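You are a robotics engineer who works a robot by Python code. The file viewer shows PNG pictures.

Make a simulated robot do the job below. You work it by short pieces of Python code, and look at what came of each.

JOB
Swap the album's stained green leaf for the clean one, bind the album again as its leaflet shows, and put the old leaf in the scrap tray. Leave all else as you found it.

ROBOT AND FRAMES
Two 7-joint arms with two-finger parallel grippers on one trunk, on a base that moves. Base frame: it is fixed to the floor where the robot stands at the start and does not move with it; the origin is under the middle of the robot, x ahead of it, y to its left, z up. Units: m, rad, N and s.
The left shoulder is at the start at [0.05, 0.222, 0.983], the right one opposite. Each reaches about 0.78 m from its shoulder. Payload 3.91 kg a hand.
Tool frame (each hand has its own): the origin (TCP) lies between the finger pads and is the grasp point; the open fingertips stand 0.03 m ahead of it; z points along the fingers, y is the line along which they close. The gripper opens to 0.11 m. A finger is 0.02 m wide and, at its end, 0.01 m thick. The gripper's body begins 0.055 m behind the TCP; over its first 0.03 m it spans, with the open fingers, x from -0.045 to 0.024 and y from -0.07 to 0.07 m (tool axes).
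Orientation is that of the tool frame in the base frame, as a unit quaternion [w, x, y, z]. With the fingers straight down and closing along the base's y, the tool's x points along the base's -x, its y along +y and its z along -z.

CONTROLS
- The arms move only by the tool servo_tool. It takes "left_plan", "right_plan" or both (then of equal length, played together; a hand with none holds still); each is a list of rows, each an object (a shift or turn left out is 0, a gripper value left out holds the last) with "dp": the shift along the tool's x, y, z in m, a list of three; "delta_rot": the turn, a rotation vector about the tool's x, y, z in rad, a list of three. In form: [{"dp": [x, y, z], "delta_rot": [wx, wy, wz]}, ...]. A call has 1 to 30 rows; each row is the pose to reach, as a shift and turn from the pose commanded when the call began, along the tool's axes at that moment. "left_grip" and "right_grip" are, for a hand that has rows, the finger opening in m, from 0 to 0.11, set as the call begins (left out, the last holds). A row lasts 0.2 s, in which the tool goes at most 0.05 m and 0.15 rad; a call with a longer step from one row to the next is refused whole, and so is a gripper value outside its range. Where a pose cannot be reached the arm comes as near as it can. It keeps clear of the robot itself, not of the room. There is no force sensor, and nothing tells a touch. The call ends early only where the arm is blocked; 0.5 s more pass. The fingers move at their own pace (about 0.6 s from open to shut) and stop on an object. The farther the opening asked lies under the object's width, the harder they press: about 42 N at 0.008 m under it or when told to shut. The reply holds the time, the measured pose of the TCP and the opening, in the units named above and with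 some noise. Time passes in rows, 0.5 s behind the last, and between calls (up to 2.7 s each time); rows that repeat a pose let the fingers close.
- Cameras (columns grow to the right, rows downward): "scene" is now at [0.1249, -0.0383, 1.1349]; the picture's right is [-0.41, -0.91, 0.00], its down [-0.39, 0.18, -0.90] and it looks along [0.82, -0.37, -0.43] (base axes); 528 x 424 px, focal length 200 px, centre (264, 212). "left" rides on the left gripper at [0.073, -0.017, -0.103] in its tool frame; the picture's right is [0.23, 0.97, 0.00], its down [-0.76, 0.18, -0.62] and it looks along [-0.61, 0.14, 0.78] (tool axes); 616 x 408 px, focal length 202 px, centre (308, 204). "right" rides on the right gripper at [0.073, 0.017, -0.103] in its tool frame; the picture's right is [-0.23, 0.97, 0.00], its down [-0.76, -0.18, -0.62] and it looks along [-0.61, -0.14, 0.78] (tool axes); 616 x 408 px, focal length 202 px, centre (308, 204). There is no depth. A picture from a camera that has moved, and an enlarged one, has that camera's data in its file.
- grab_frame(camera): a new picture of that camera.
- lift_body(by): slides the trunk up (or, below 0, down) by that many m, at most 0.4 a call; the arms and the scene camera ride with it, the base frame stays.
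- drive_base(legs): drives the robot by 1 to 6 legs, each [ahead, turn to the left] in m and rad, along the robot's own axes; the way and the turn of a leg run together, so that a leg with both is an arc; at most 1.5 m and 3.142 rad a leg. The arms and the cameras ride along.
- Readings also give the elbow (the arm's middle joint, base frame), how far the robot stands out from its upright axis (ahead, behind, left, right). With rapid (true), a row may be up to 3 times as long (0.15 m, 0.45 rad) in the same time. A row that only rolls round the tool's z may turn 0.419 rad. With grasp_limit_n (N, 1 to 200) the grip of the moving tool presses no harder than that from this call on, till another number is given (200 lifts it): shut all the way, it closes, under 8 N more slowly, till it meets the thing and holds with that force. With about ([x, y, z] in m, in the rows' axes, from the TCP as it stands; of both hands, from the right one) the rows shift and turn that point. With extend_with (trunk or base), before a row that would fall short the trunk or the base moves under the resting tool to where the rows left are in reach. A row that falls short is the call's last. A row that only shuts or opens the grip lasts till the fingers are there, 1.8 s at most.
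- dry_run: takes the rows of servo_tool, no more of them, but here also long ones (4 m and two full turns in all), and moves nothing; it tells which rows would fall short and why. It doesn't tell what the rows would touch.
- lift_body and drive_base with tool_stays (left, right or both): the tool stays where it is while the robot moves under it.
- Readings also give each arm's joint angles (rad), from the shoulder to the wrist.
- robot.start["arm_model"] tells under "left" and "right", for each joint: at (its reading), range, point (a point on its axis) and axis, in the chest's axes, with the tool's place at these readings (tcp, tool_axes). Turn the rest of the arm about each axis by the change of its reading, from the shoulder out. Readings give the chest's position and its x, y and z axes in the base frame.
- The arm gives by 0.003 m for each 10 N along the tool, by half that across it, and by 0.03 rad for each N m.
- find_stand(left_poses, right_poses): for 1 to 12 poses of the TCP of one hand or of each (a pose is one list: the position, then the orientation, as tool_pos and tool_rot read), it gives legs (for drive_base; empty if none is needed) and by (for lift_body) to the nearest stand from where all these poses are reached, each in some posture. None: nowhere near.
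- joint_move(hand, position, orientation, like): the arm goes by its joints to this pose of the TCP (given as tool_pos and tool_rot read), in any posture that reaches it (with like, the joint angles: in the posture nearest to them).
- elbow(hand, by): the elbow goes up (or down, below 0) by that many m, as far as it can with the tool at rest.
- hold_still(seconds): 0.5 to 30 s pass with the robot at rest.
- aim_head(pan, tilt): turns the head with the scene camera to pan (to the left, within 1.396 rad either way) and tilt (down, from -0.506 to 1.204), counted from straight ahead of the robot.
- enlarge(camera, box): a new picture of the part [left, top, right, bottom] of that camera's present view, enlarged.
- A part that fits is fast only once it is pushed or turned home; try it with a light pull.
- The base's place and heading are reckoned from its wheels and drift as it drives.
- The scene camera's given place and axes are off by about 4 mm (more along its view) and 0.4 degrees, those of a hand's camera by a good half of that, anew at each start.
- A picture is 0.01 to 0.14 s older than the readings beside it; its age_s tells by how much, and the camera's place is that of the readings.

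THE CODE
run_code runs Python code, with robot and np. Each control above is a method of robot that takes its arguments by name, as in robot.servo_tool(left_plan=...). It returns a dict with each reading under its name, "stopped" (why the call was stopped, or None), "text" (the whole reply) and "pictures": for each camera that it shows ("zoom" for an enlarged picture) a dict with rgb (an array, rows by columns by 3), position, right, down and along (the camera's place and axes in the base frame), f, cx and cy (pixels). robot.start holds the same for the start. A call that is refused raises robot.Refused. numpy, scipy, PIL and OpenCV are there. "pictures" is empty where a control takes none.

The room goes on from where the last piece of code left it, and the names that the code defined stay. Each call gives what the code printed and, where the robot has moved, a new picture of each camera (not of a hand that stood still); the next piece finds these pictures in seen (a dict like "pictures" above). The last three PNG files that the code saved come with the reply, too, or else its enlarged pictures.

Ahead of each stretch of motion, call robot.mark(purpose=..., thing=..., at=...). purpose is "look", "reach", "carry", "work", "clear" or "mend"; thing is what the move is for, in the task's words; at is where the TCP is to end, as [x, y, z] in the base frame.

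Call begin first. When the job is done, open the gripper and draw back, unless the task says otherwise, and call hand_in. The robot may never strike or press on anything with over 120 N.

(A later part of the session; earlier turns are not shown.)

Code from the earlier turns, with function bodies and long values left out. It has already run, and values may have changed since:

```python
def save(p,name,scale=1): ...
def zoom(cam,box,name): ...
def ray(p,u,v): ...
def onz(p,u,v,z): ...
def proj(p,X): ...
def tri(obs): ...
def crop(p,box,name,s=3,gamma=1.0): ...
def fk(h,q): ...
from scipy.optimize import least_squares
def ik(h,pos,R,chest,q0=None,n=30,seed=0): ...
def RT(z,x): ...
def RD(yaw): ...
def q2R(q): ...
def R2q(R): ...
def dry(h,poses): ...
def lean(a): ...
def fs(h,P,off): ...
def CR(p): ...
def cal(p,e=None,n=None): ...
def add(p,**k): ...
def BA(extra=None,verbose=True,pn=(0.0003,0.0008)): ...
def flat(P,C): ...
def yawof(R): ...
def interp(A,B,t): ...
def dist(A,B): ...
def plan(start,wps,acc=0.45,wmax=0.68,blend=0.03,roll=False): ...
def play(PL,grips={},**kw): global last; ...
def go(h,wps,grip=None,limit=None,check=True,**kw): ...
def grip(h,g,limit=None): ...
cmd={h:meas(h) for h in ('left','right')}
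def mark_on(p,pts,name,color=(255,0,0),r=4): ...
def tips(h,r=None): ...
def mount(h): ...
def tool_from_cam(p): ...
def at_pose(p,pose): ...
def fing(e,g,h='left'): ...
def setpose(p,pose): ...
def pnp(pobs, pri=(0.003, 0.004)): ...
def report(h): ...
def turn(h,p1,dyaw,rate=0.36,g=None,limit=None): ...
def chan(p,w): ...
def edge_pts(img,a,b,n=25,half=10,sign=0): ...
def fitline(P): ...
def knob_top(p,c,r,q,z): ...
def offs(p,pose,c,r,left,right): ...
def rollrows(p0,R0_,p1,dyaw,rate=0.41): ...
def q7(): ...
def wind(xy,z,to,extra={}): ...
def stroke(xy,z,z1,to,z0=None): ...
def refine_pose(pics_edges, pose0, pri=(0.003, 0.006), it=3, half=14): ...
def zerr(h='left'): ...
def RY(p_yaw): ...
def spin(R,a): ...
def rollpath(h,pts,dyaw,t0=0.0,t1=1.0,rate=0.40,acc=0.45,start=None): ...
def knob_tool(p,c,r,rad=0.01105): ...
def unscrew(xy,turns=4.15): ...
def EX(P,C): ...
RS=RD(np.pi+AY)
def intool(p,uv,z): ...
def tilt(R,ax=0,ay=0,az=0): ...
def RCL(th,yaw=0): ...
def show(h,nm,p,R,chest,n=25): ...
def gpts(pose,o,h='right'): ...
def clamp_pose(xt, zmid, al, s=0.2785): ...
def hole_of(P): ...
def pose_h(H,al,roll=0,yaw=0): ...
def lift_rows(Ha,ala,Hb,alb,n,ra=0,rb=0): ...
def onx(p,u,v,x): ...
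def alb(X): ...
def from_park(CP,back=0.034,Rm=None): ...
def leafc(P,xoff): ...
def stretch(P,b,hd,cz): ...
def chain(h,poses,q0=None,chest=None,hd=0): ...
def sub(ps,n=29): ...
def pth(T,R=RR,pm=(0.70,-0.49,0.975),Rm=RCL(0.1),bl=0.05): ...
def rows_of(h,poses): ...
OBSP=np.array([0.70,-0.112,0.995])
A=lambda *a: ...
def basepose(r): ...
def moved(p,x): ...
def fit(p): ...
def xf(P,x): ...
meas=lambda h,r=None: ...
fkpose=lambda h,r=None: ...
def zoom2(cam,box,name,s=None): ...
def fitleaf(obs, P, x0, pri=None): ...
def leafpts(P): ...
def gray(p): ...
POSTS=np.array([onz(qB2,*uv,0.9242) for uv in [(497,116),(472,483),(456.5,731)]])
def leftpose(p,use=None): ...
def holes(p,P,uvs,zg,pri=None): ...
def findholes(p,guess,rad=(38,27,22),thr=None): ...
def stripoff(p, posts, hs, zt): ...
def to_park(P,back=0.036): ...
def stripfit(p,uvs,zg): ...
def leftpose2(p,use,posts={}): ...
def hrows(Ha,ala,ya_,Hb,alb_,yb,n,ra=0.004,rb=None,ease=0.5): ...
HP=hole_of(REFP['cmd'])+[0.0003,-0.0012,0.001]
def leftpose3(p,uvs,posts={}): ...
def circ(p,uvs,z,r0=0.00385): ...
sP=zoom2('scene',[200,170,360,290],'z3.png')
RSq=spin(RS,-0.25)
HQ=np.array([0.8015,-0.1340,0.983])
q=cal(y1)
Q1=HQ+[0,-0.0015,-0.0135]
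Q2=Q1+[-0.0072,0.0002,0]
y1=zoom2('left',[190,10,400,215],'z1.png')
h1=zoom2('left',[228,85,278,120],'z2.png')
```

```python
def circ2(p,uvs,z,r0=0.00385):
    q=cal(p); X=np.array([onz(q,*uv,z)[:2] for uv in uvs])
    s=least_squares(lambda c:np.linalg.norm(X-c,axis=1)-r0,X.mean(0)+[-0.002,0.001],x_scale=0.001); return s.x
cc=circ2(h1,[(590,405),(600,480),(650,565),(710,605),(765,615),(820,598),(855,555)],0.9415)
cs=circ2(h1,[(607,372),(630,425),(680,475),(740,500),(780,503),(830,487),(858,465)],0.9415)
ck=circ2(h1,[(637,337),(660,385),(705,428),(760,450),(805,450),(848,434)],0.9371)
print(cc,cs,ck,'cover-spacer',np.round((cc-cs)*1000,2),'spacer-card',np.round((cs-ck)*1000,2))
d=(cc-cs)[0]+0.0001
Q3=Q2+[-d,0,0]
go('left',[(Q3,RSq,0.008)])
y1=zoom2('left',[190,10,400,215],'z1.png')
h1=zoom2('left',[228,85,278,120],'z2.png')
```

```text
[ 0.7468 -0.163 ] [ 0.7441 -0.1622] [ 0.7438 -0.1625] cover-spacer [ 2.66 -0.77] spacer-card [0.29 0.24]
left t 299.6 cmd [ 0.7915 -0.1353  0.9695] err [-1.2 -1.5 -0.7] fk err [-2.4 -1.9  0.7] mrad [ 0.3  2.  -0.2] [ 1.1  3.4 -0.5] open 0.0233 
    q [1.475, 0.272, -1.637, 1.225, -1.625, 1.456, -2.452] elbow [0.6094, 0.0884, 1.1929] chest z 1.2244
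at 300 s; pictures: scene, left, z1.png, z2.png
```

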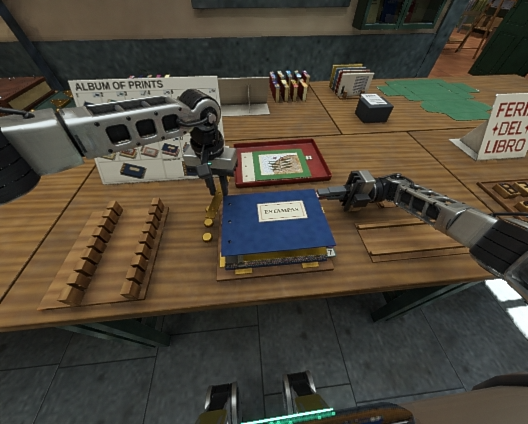

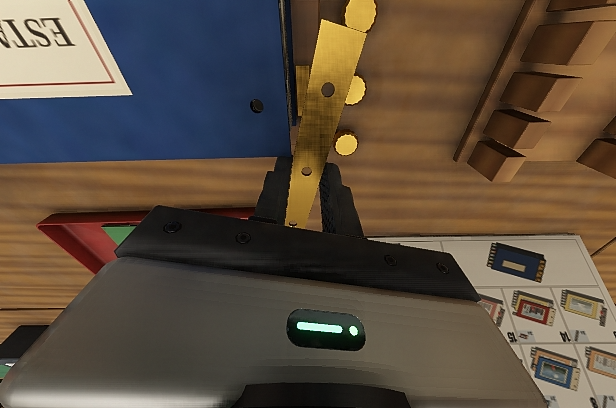

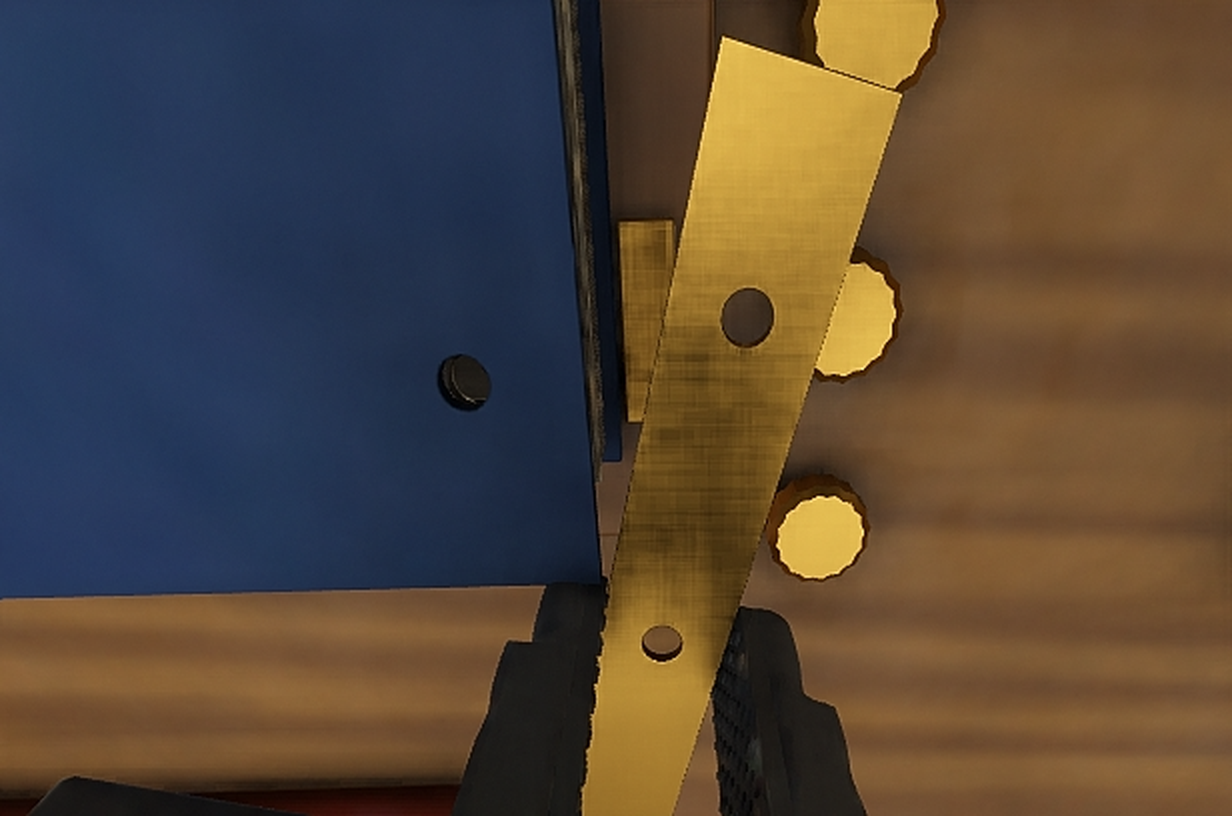

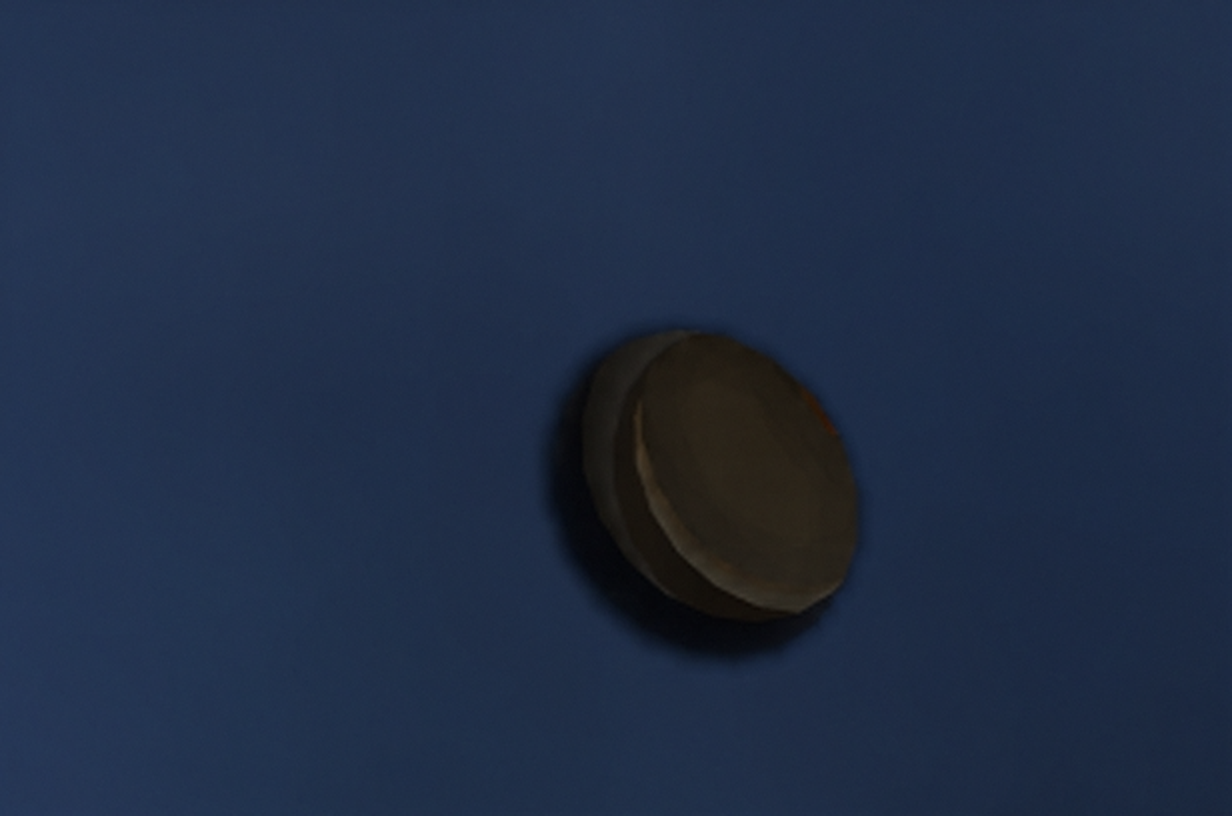

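```python
robot.mark(purpose='carry',thing='brass strip',at=[float(v) for v in OBSP])
go('left',[(Q3+[0.005,0.003,0],RSq,0.03,0.002),(Q3+[0.005,0.012,0.024],RSq,0.08,0.01),(OBSP,RS,0.15)])
y1=zoom2('left',[150,20,420,199],'z1.png')
h1=zoom2('left',[232,28,282,63],'z2.png')
h2=zoom2('left',[222,119,272,152],'z3.png')
```

```text
left t 301.6 cmd [ 0.7   -0.112  0.995] err [-3.5 -1.2 -1.1] fk err [-2.9 -1.2 -0. ] mrad [ 2.1  6.  -3.4] [ 0.8  6.3 -0.8] open 0.0233 
    q [1.511, 0.51, -1.625, 1.752, -1.632, 1.501, -1.916] elbow [0.5864, 0.1532, 1.2053] chest z 1.2244
at 302 s; pictures: scene, left, z1.png, z2.png, z3.png
```

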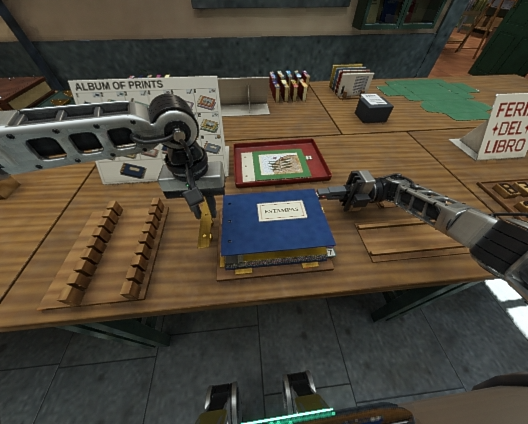

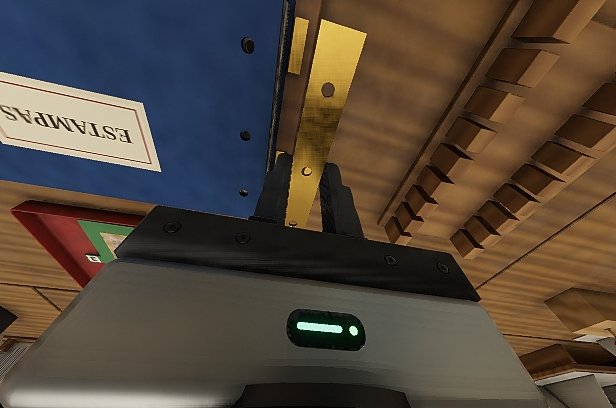

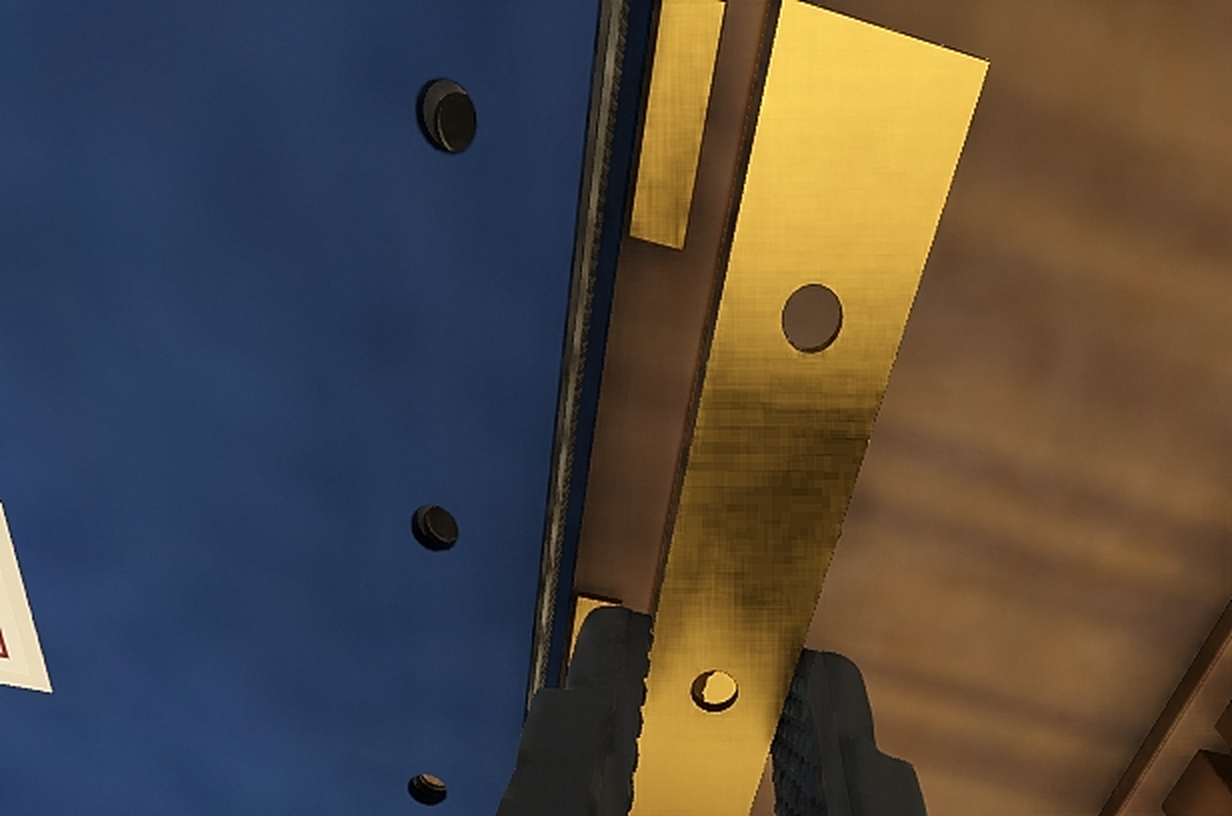

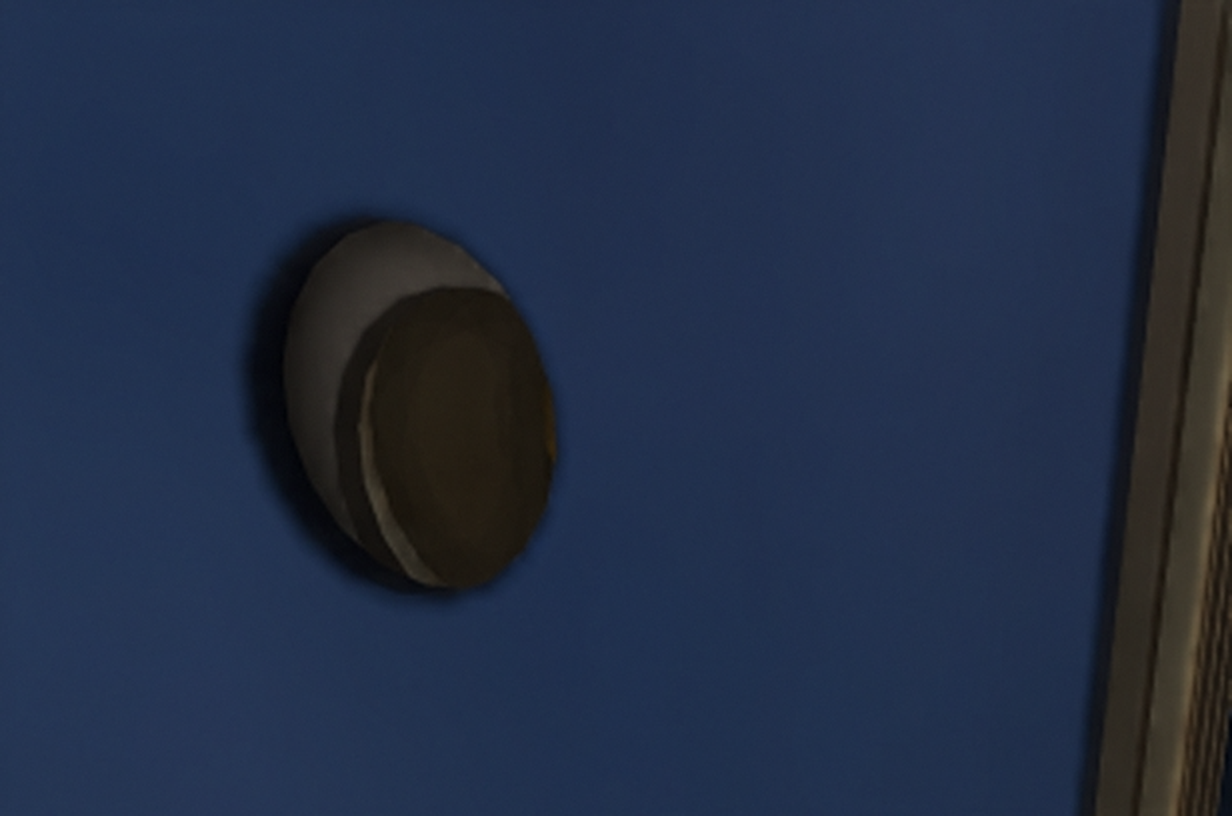

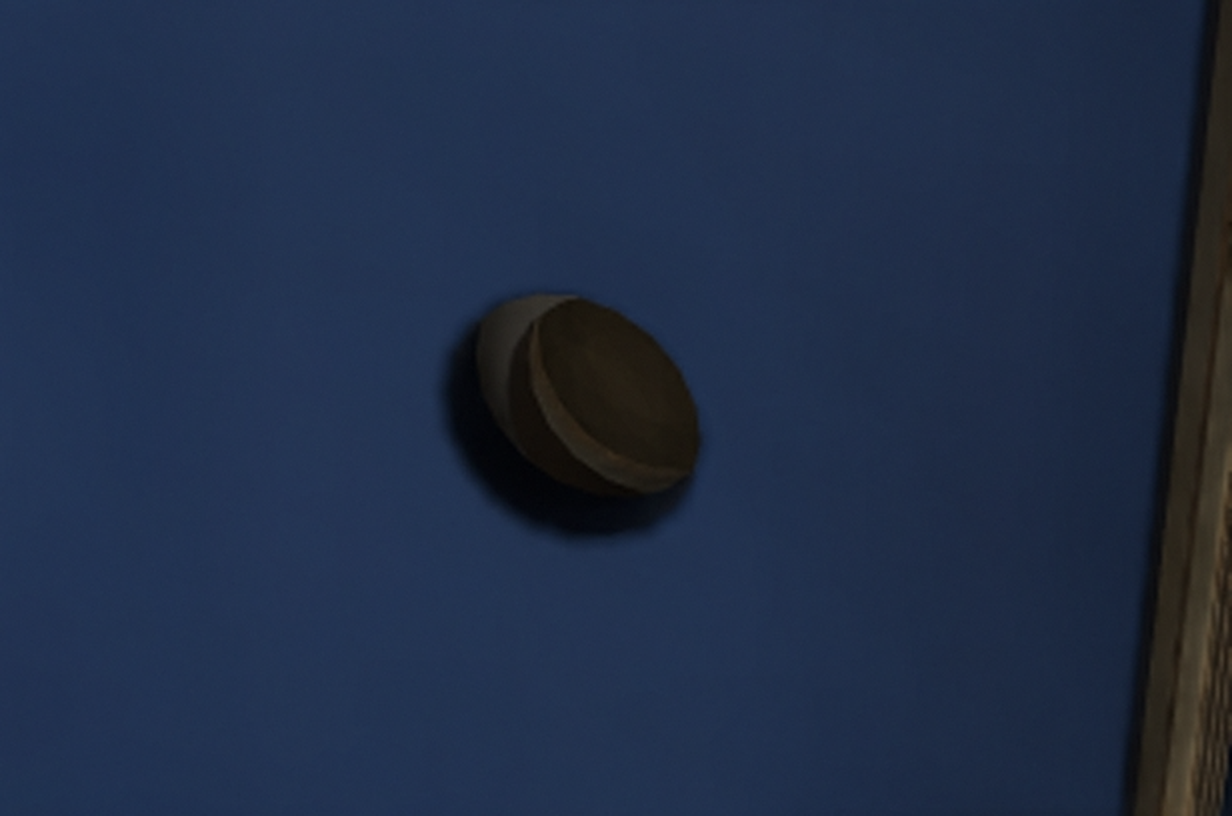

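```python
PL,x,r=leftpose3(y1,{0:(683,249.5),1:(630,236),2:(621,601),3:(578,596)}); print(x,r)
res=holes(y1,PL,[(446,115),(434.5,527.5),(427,789)],0.024); print('cover',res)
zt=0.9242+res[0][2]/1000
for nm,p,uvs,dz,i in [('cover bottom 1',h1,[(385,222),(335,245),(298,300),(285,365),(297,450),(335,520),(385,567)],0.004,0),('spacer top 1',h1,[(500,292),(455,285),(400,300),(355,350),(335,420),(343,490),(360,535)],0.004,0),('spacer bottom 1',h1,[(383,335),(365,380),(358,430),(365,490),(390,545),(420,582)],0.007,0),('card bottom 1',h1,[(375,375),(370,425),(380,485),(405,540),(440,580)],0.0084,0),
  ('cover bottom 2',h2,[(515,297),(485,320),(477,355),(490,405),(525,450),(570,482)],0.004,1),('spacer top 2',h2,[(575,297),(540,315),(515,350),(510,395),(520,435)],0.004,1),('spacer bottom 2',h2,[(533,325),(530,370),(550,425),(590,470),(640,492)],0.007,1),('card bottom 2',h2,[(538,330),(545,375),(575,425),(625,460),(680,470)],0.0084,1)]:
    c,e=circ(p,uvs,zt-dz); print(nm,np.round((c-POSTS[i][:2])*1000,2),e)
print([np.round(proj(cal(at_pose(h1,PL)),POSTS[0]+d),0) for d in ([0,0,0],[0,-0.002,0],[0,-0.003,-0.001])])
```

```text
[-1.7  0.6 -0.6  0.3  0.4 -4. ] 1.0555764995196473
cover (array([  0.2 ,  -1.36,  22.36,   7.12, -12.85]), array([ 0. ,  0.1, -0.1, -0.3,  0. ,  0.2]))
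cover bottom 1 [ 0.35 -2.02] 0.02
spacer top 1 [ 1.38 -0.67] 0.04
spacer bottom 1 [ 1.26 -0.79] 0.06
card bottom 1 [ 1.03 -0.81] 0.03
cover bottom 2 [ 0.75 -1.12] 0.3
spacer top 2 [ 1.58 -0.27] 0.04
spacer bottom 2 [ 1.66 -0.39] 0.04
card bottom 2 [ 1.36 -0.47] 0.04
[array([643., 405.]), array([574., 387.]), array([547., 378.])]
at 302 s; pictures: none, as the robot has not moved
```

```python
HP1=HP+[-0.0006,0.0009,-0.010]
robot.mark(purpose='carry',thing='red leaf with spacer and cover',at=[0.7537,-0.4257,0.9352])
play({'right':hrows(HP,-0.015,0,HP1,0.015,0,5,0.014,0.005)})
y1=zoom2('left',[150,20,420,199],'z1.png')
h1=zoom2('left',[232,28,282,63],'z2.png')
h4=zoom2('right',[290,85,360,165],'z3.png')
```

```text
right t 302.8 cmd [ 0.7534 -0.4272  0.9388] err [-0.5  0.3  0.1] fk err [-0.1  0.1  0.4] mrad [-2.  -3.7 -1.7] [-2.8 -2.2  1.7] open 0.0019 
    q [0.766, 0.728, -1.016, 0.834, -0.414, 1.525, -0.401] elbow [0.4892, -0.6043, 1.0612] chest z 1.2244
at 303 s; pictures: scene, z1.png, z2.png, z3.png
```

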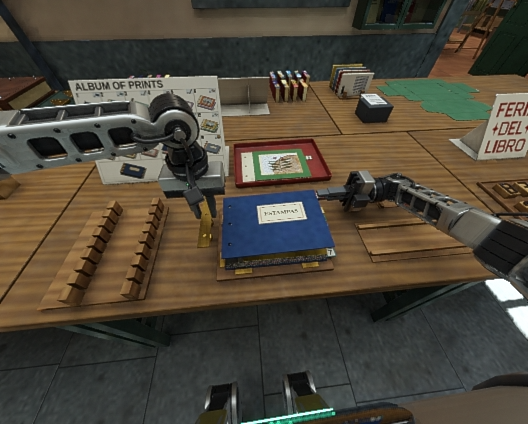

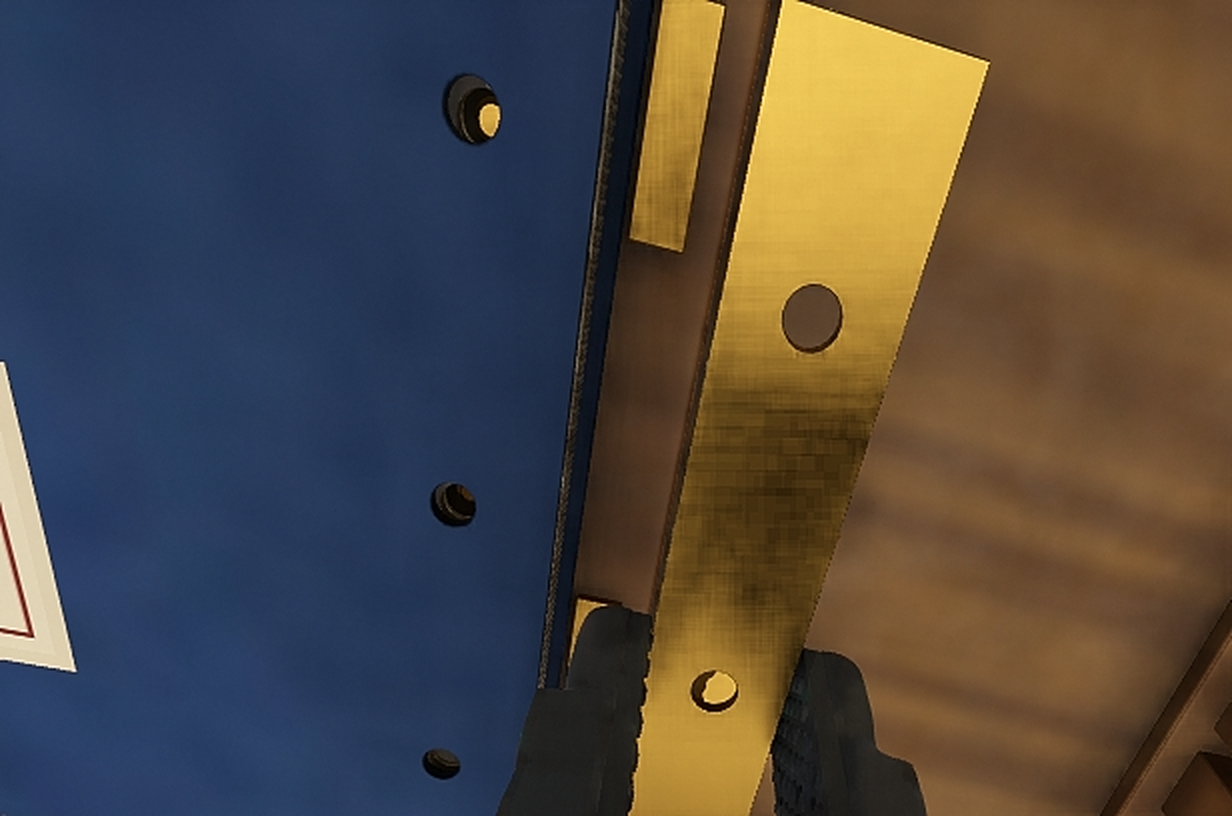

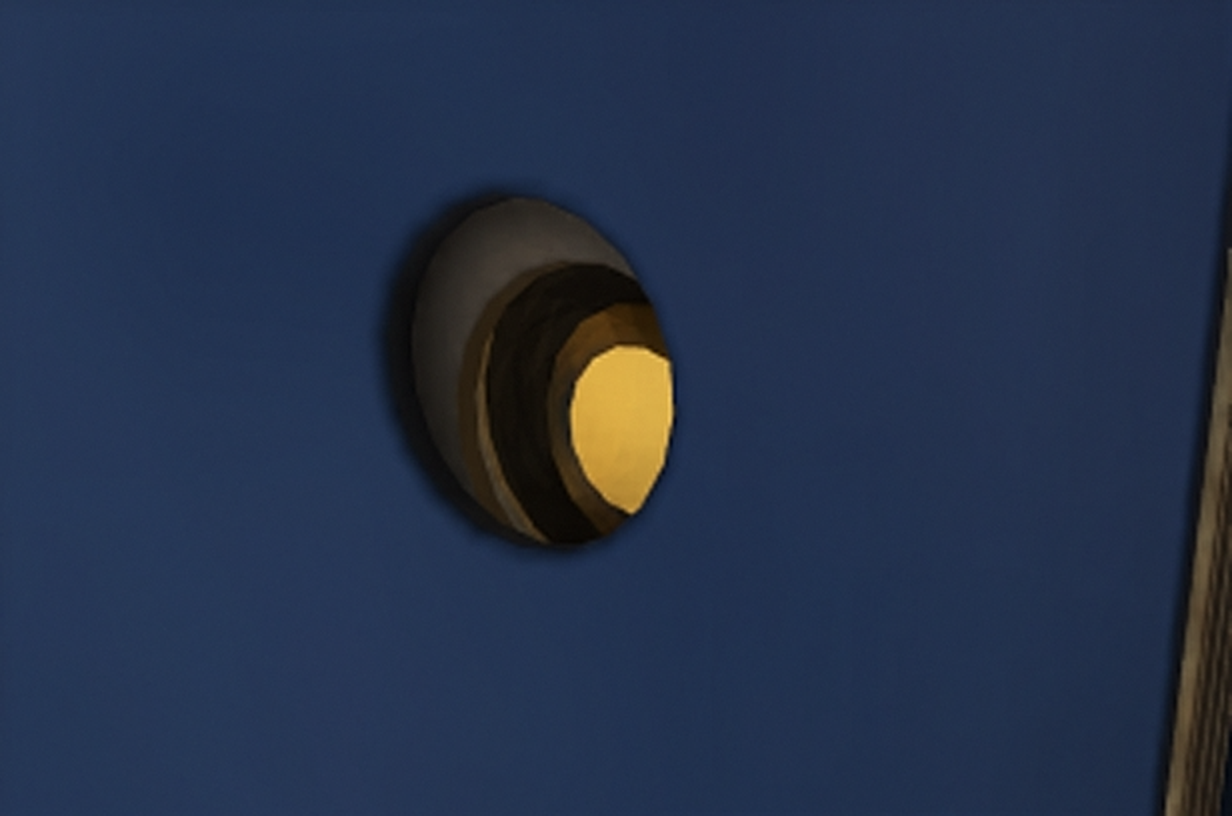

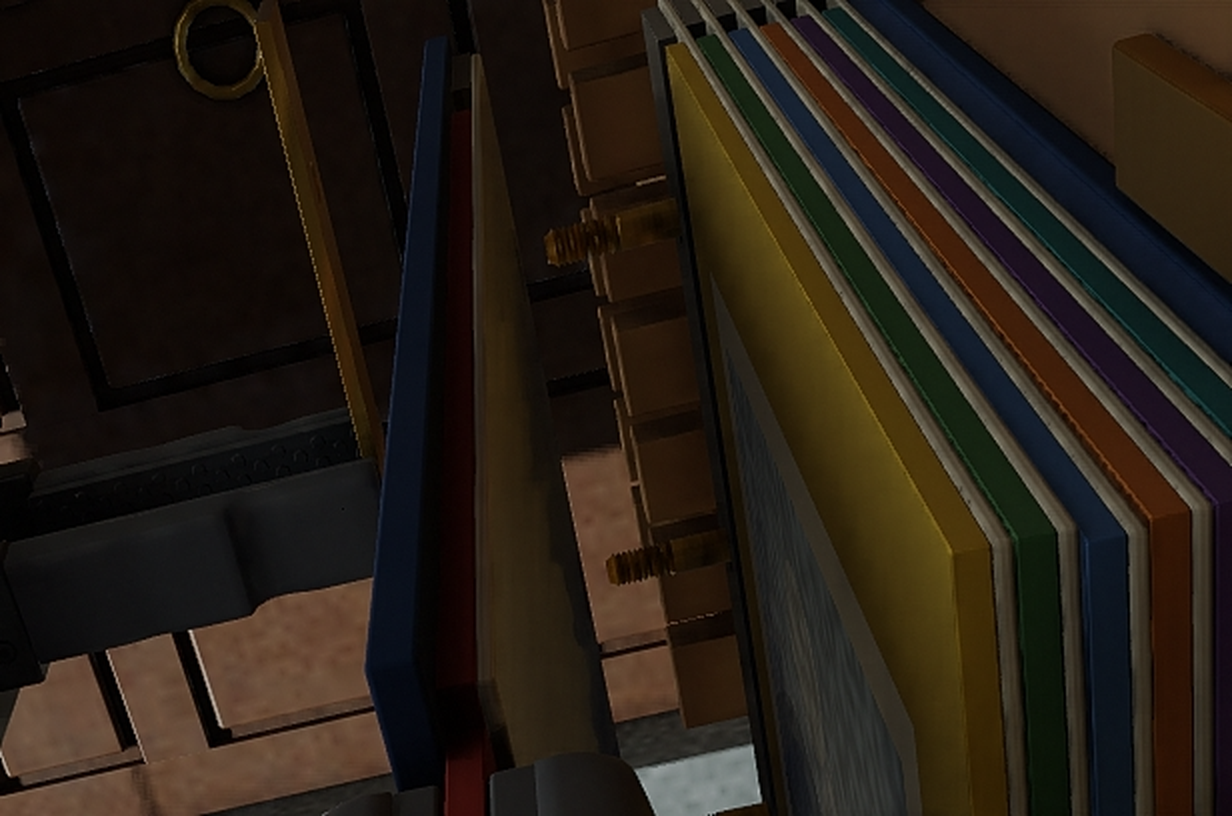

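```python
PL,x,r=leftpose3(y1,{0:(683,252),1:(630,239),2:(621,603),3:(578,598)}); print(x,r)
res=holes(y1,PL,[(471,109),(453,504),(441,764)],0.012); print('cover',res)
zt=0.9242+res[0][2]/1000
pc,e=circ(h1,[(570,410),(585,365),(625,345),(668,357),(580,465),(610,500),(630,513)],0.9242,0.002); print('post 1 vs model',np.round((pc-POSTS[0][:2])*1000,2),e)
for nm,uvs,dz in [('cover bottom',[(515,197),(465,218),(428,272),(413,340),(425,420),(462,490),(505,530)],0.004),('spacer top',[(630,272),(580,262),(525,278),(480,325),(459,390),(465,455),(483,505)],0.004),('card bottom',[(495,335),(487,400),(497,455),(520,505),(548,540)],0.0084)]:
    c,e=circ(h1,uvs,zt-dz); print(nm,np.round((c-pc)*1000,2),e)
```

```text
[-2.1  0.5 -0.7  0.3  0.7 -4. ] 1.0816995639566427
cover (array([-1.05, -0.53, 12.52,  6.37,  8.61]), array([ 0. , -0.1, -0.1,  0.2,  0. , -0.1]))
post 1 vs model [ 0.17 -0.15] 0.04
cover bottom [-1.11 -0.84] 0.05
spacer top [-0.03  0.52] 0.05
card bottom [-0.39  0.31] 0.01
at 303 s; pictures: none, as the robot has not moved
```

```python
HP2=HP1+[0.0006,0.0001,-0.002]; HP3=HP2+[0,0,-0.0135]
play({'right':hrows(HP1,0.015,0,HP2,0.021,0,2,0.005,0.007,ease=0)+hrows(HP2,0.021,0,HP3,0.065,0,9,0.007,0.007,ease=0.2)})
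y1=zoom2('left',[150,20,420,199],'z1.png')
h1=zoom2('left',[232,28,282,63],'z2.png')
h4=zoom2('right',[290,85,360,165],'z3.png')
```

```text
right t 305.2 cmd [ 0.7541 -0.4266  0.9366] err [1.1 1.3 0.7] fk err [0.8 0.4 1.5] mrad [-5.6  1.1  2.3] [-4.8  2.4  3.1] open 0.0019 
    q [0.78, 0.745, -1.031, 0.866, -0.447, 1.489, -0.375] elbow [0.4888, -0.6058, 1.0655] chest z 1.2244
at 305 s; pictures: scene, right, z1.png, z2.png, z3.png
```

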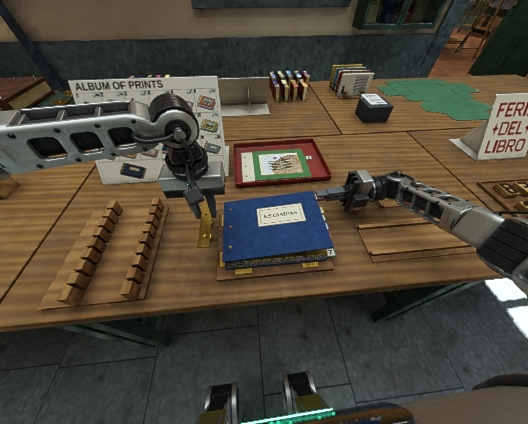

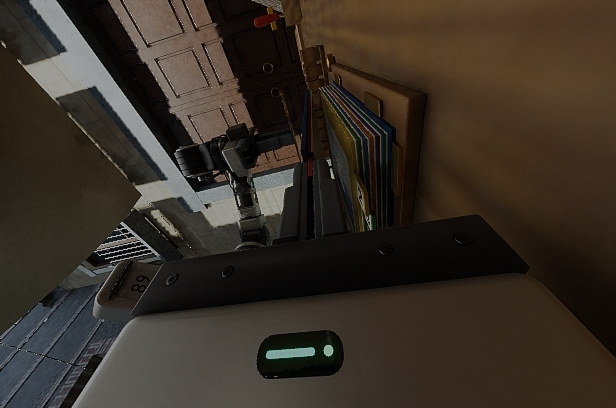

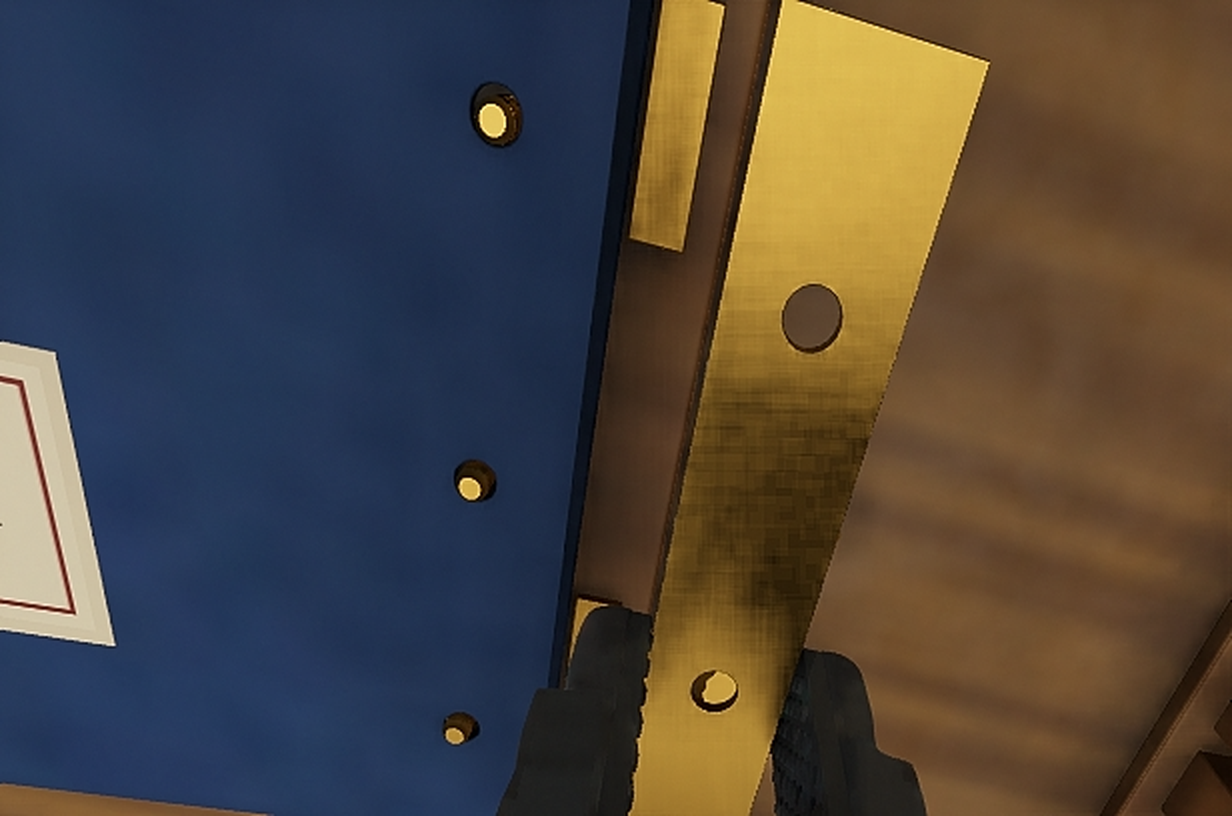

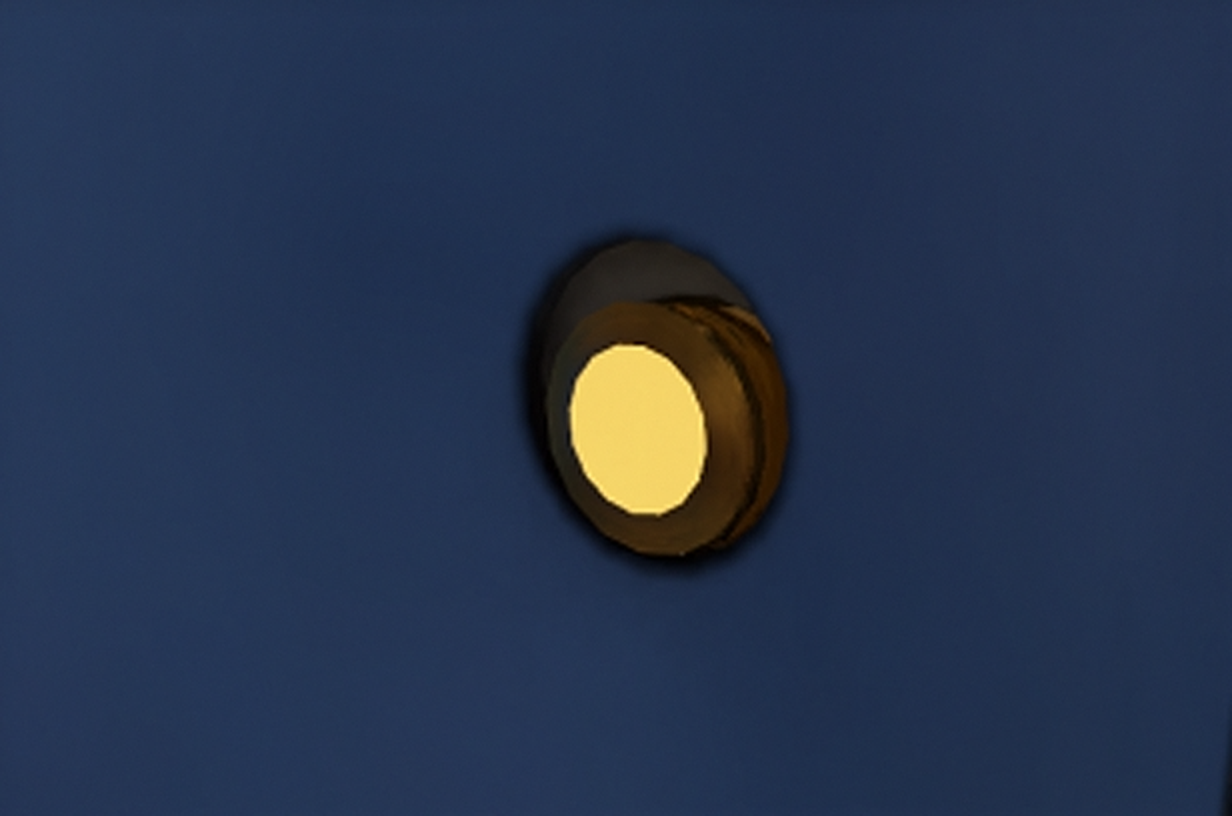

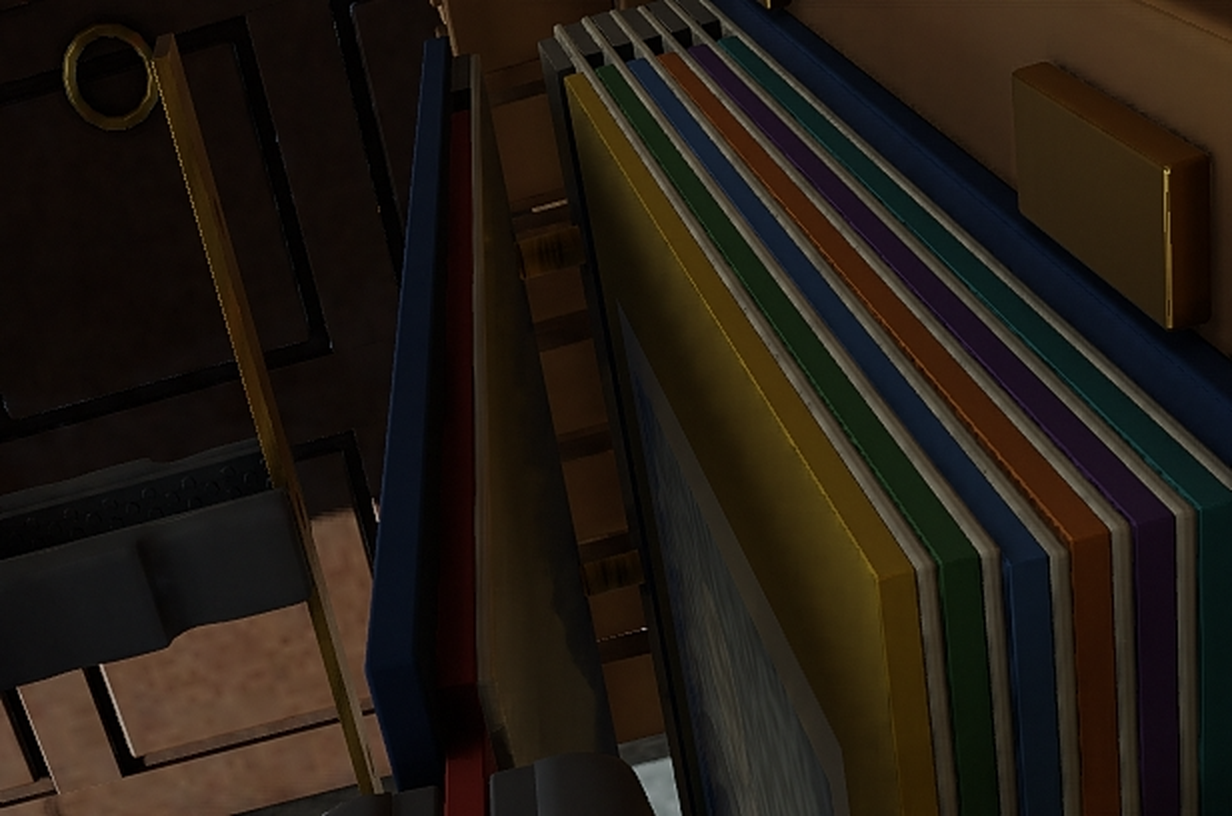

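```python
HP4=np.array([HP3[0]-0.0002,HP3[1]-0.0003,0.9078])
play({'right':hrows(HP3,0.065,0,HP4,0.104,0,6,0.007,0.002)})
play({'right':[cmd['right']]*2},{'right':0.068})
y1=zoom2('left',[150,20,420,199],'z1.png')
r1=zoom2('right',[220,60,460,240],'z2.png')
s1=zoom2('scene',[200,170,360,290],'z3.png')
```

```text
right t 306.5 cmd [ 0.7539 -0.426   0.9354] err [0.2 1.1 0.5] fk err [-0.2  0.6  2.1] mrad [ 2.1 -1.4  1. ] [ 0.6 -3.   1.8] open 0.0019 
    q [0.78, 0.766, -1.038, 0.908, -0.466, 1.454, -0.37] elbow [0.4883, -0.6133, 1.0684] chest z 1.2244 
right t 307.5 cmd [ 0.7539 -0.426   0.9354] err [-0.3  1.3  1.5] fk err [-0.6  1.   2.4] mrad [-3.6 -5.5  2.7] [-1.7 -5.1  3.5] open 0.0682 
    q [0.78, 0.768, -1.038, 0.913, -0.468, 1.452, -0.37] elbow [0.4863, -0.61, 1.0701] chest z 1.2244
at 308 s; pictures: scene, right, z1.png, z2.png, z3.png
```

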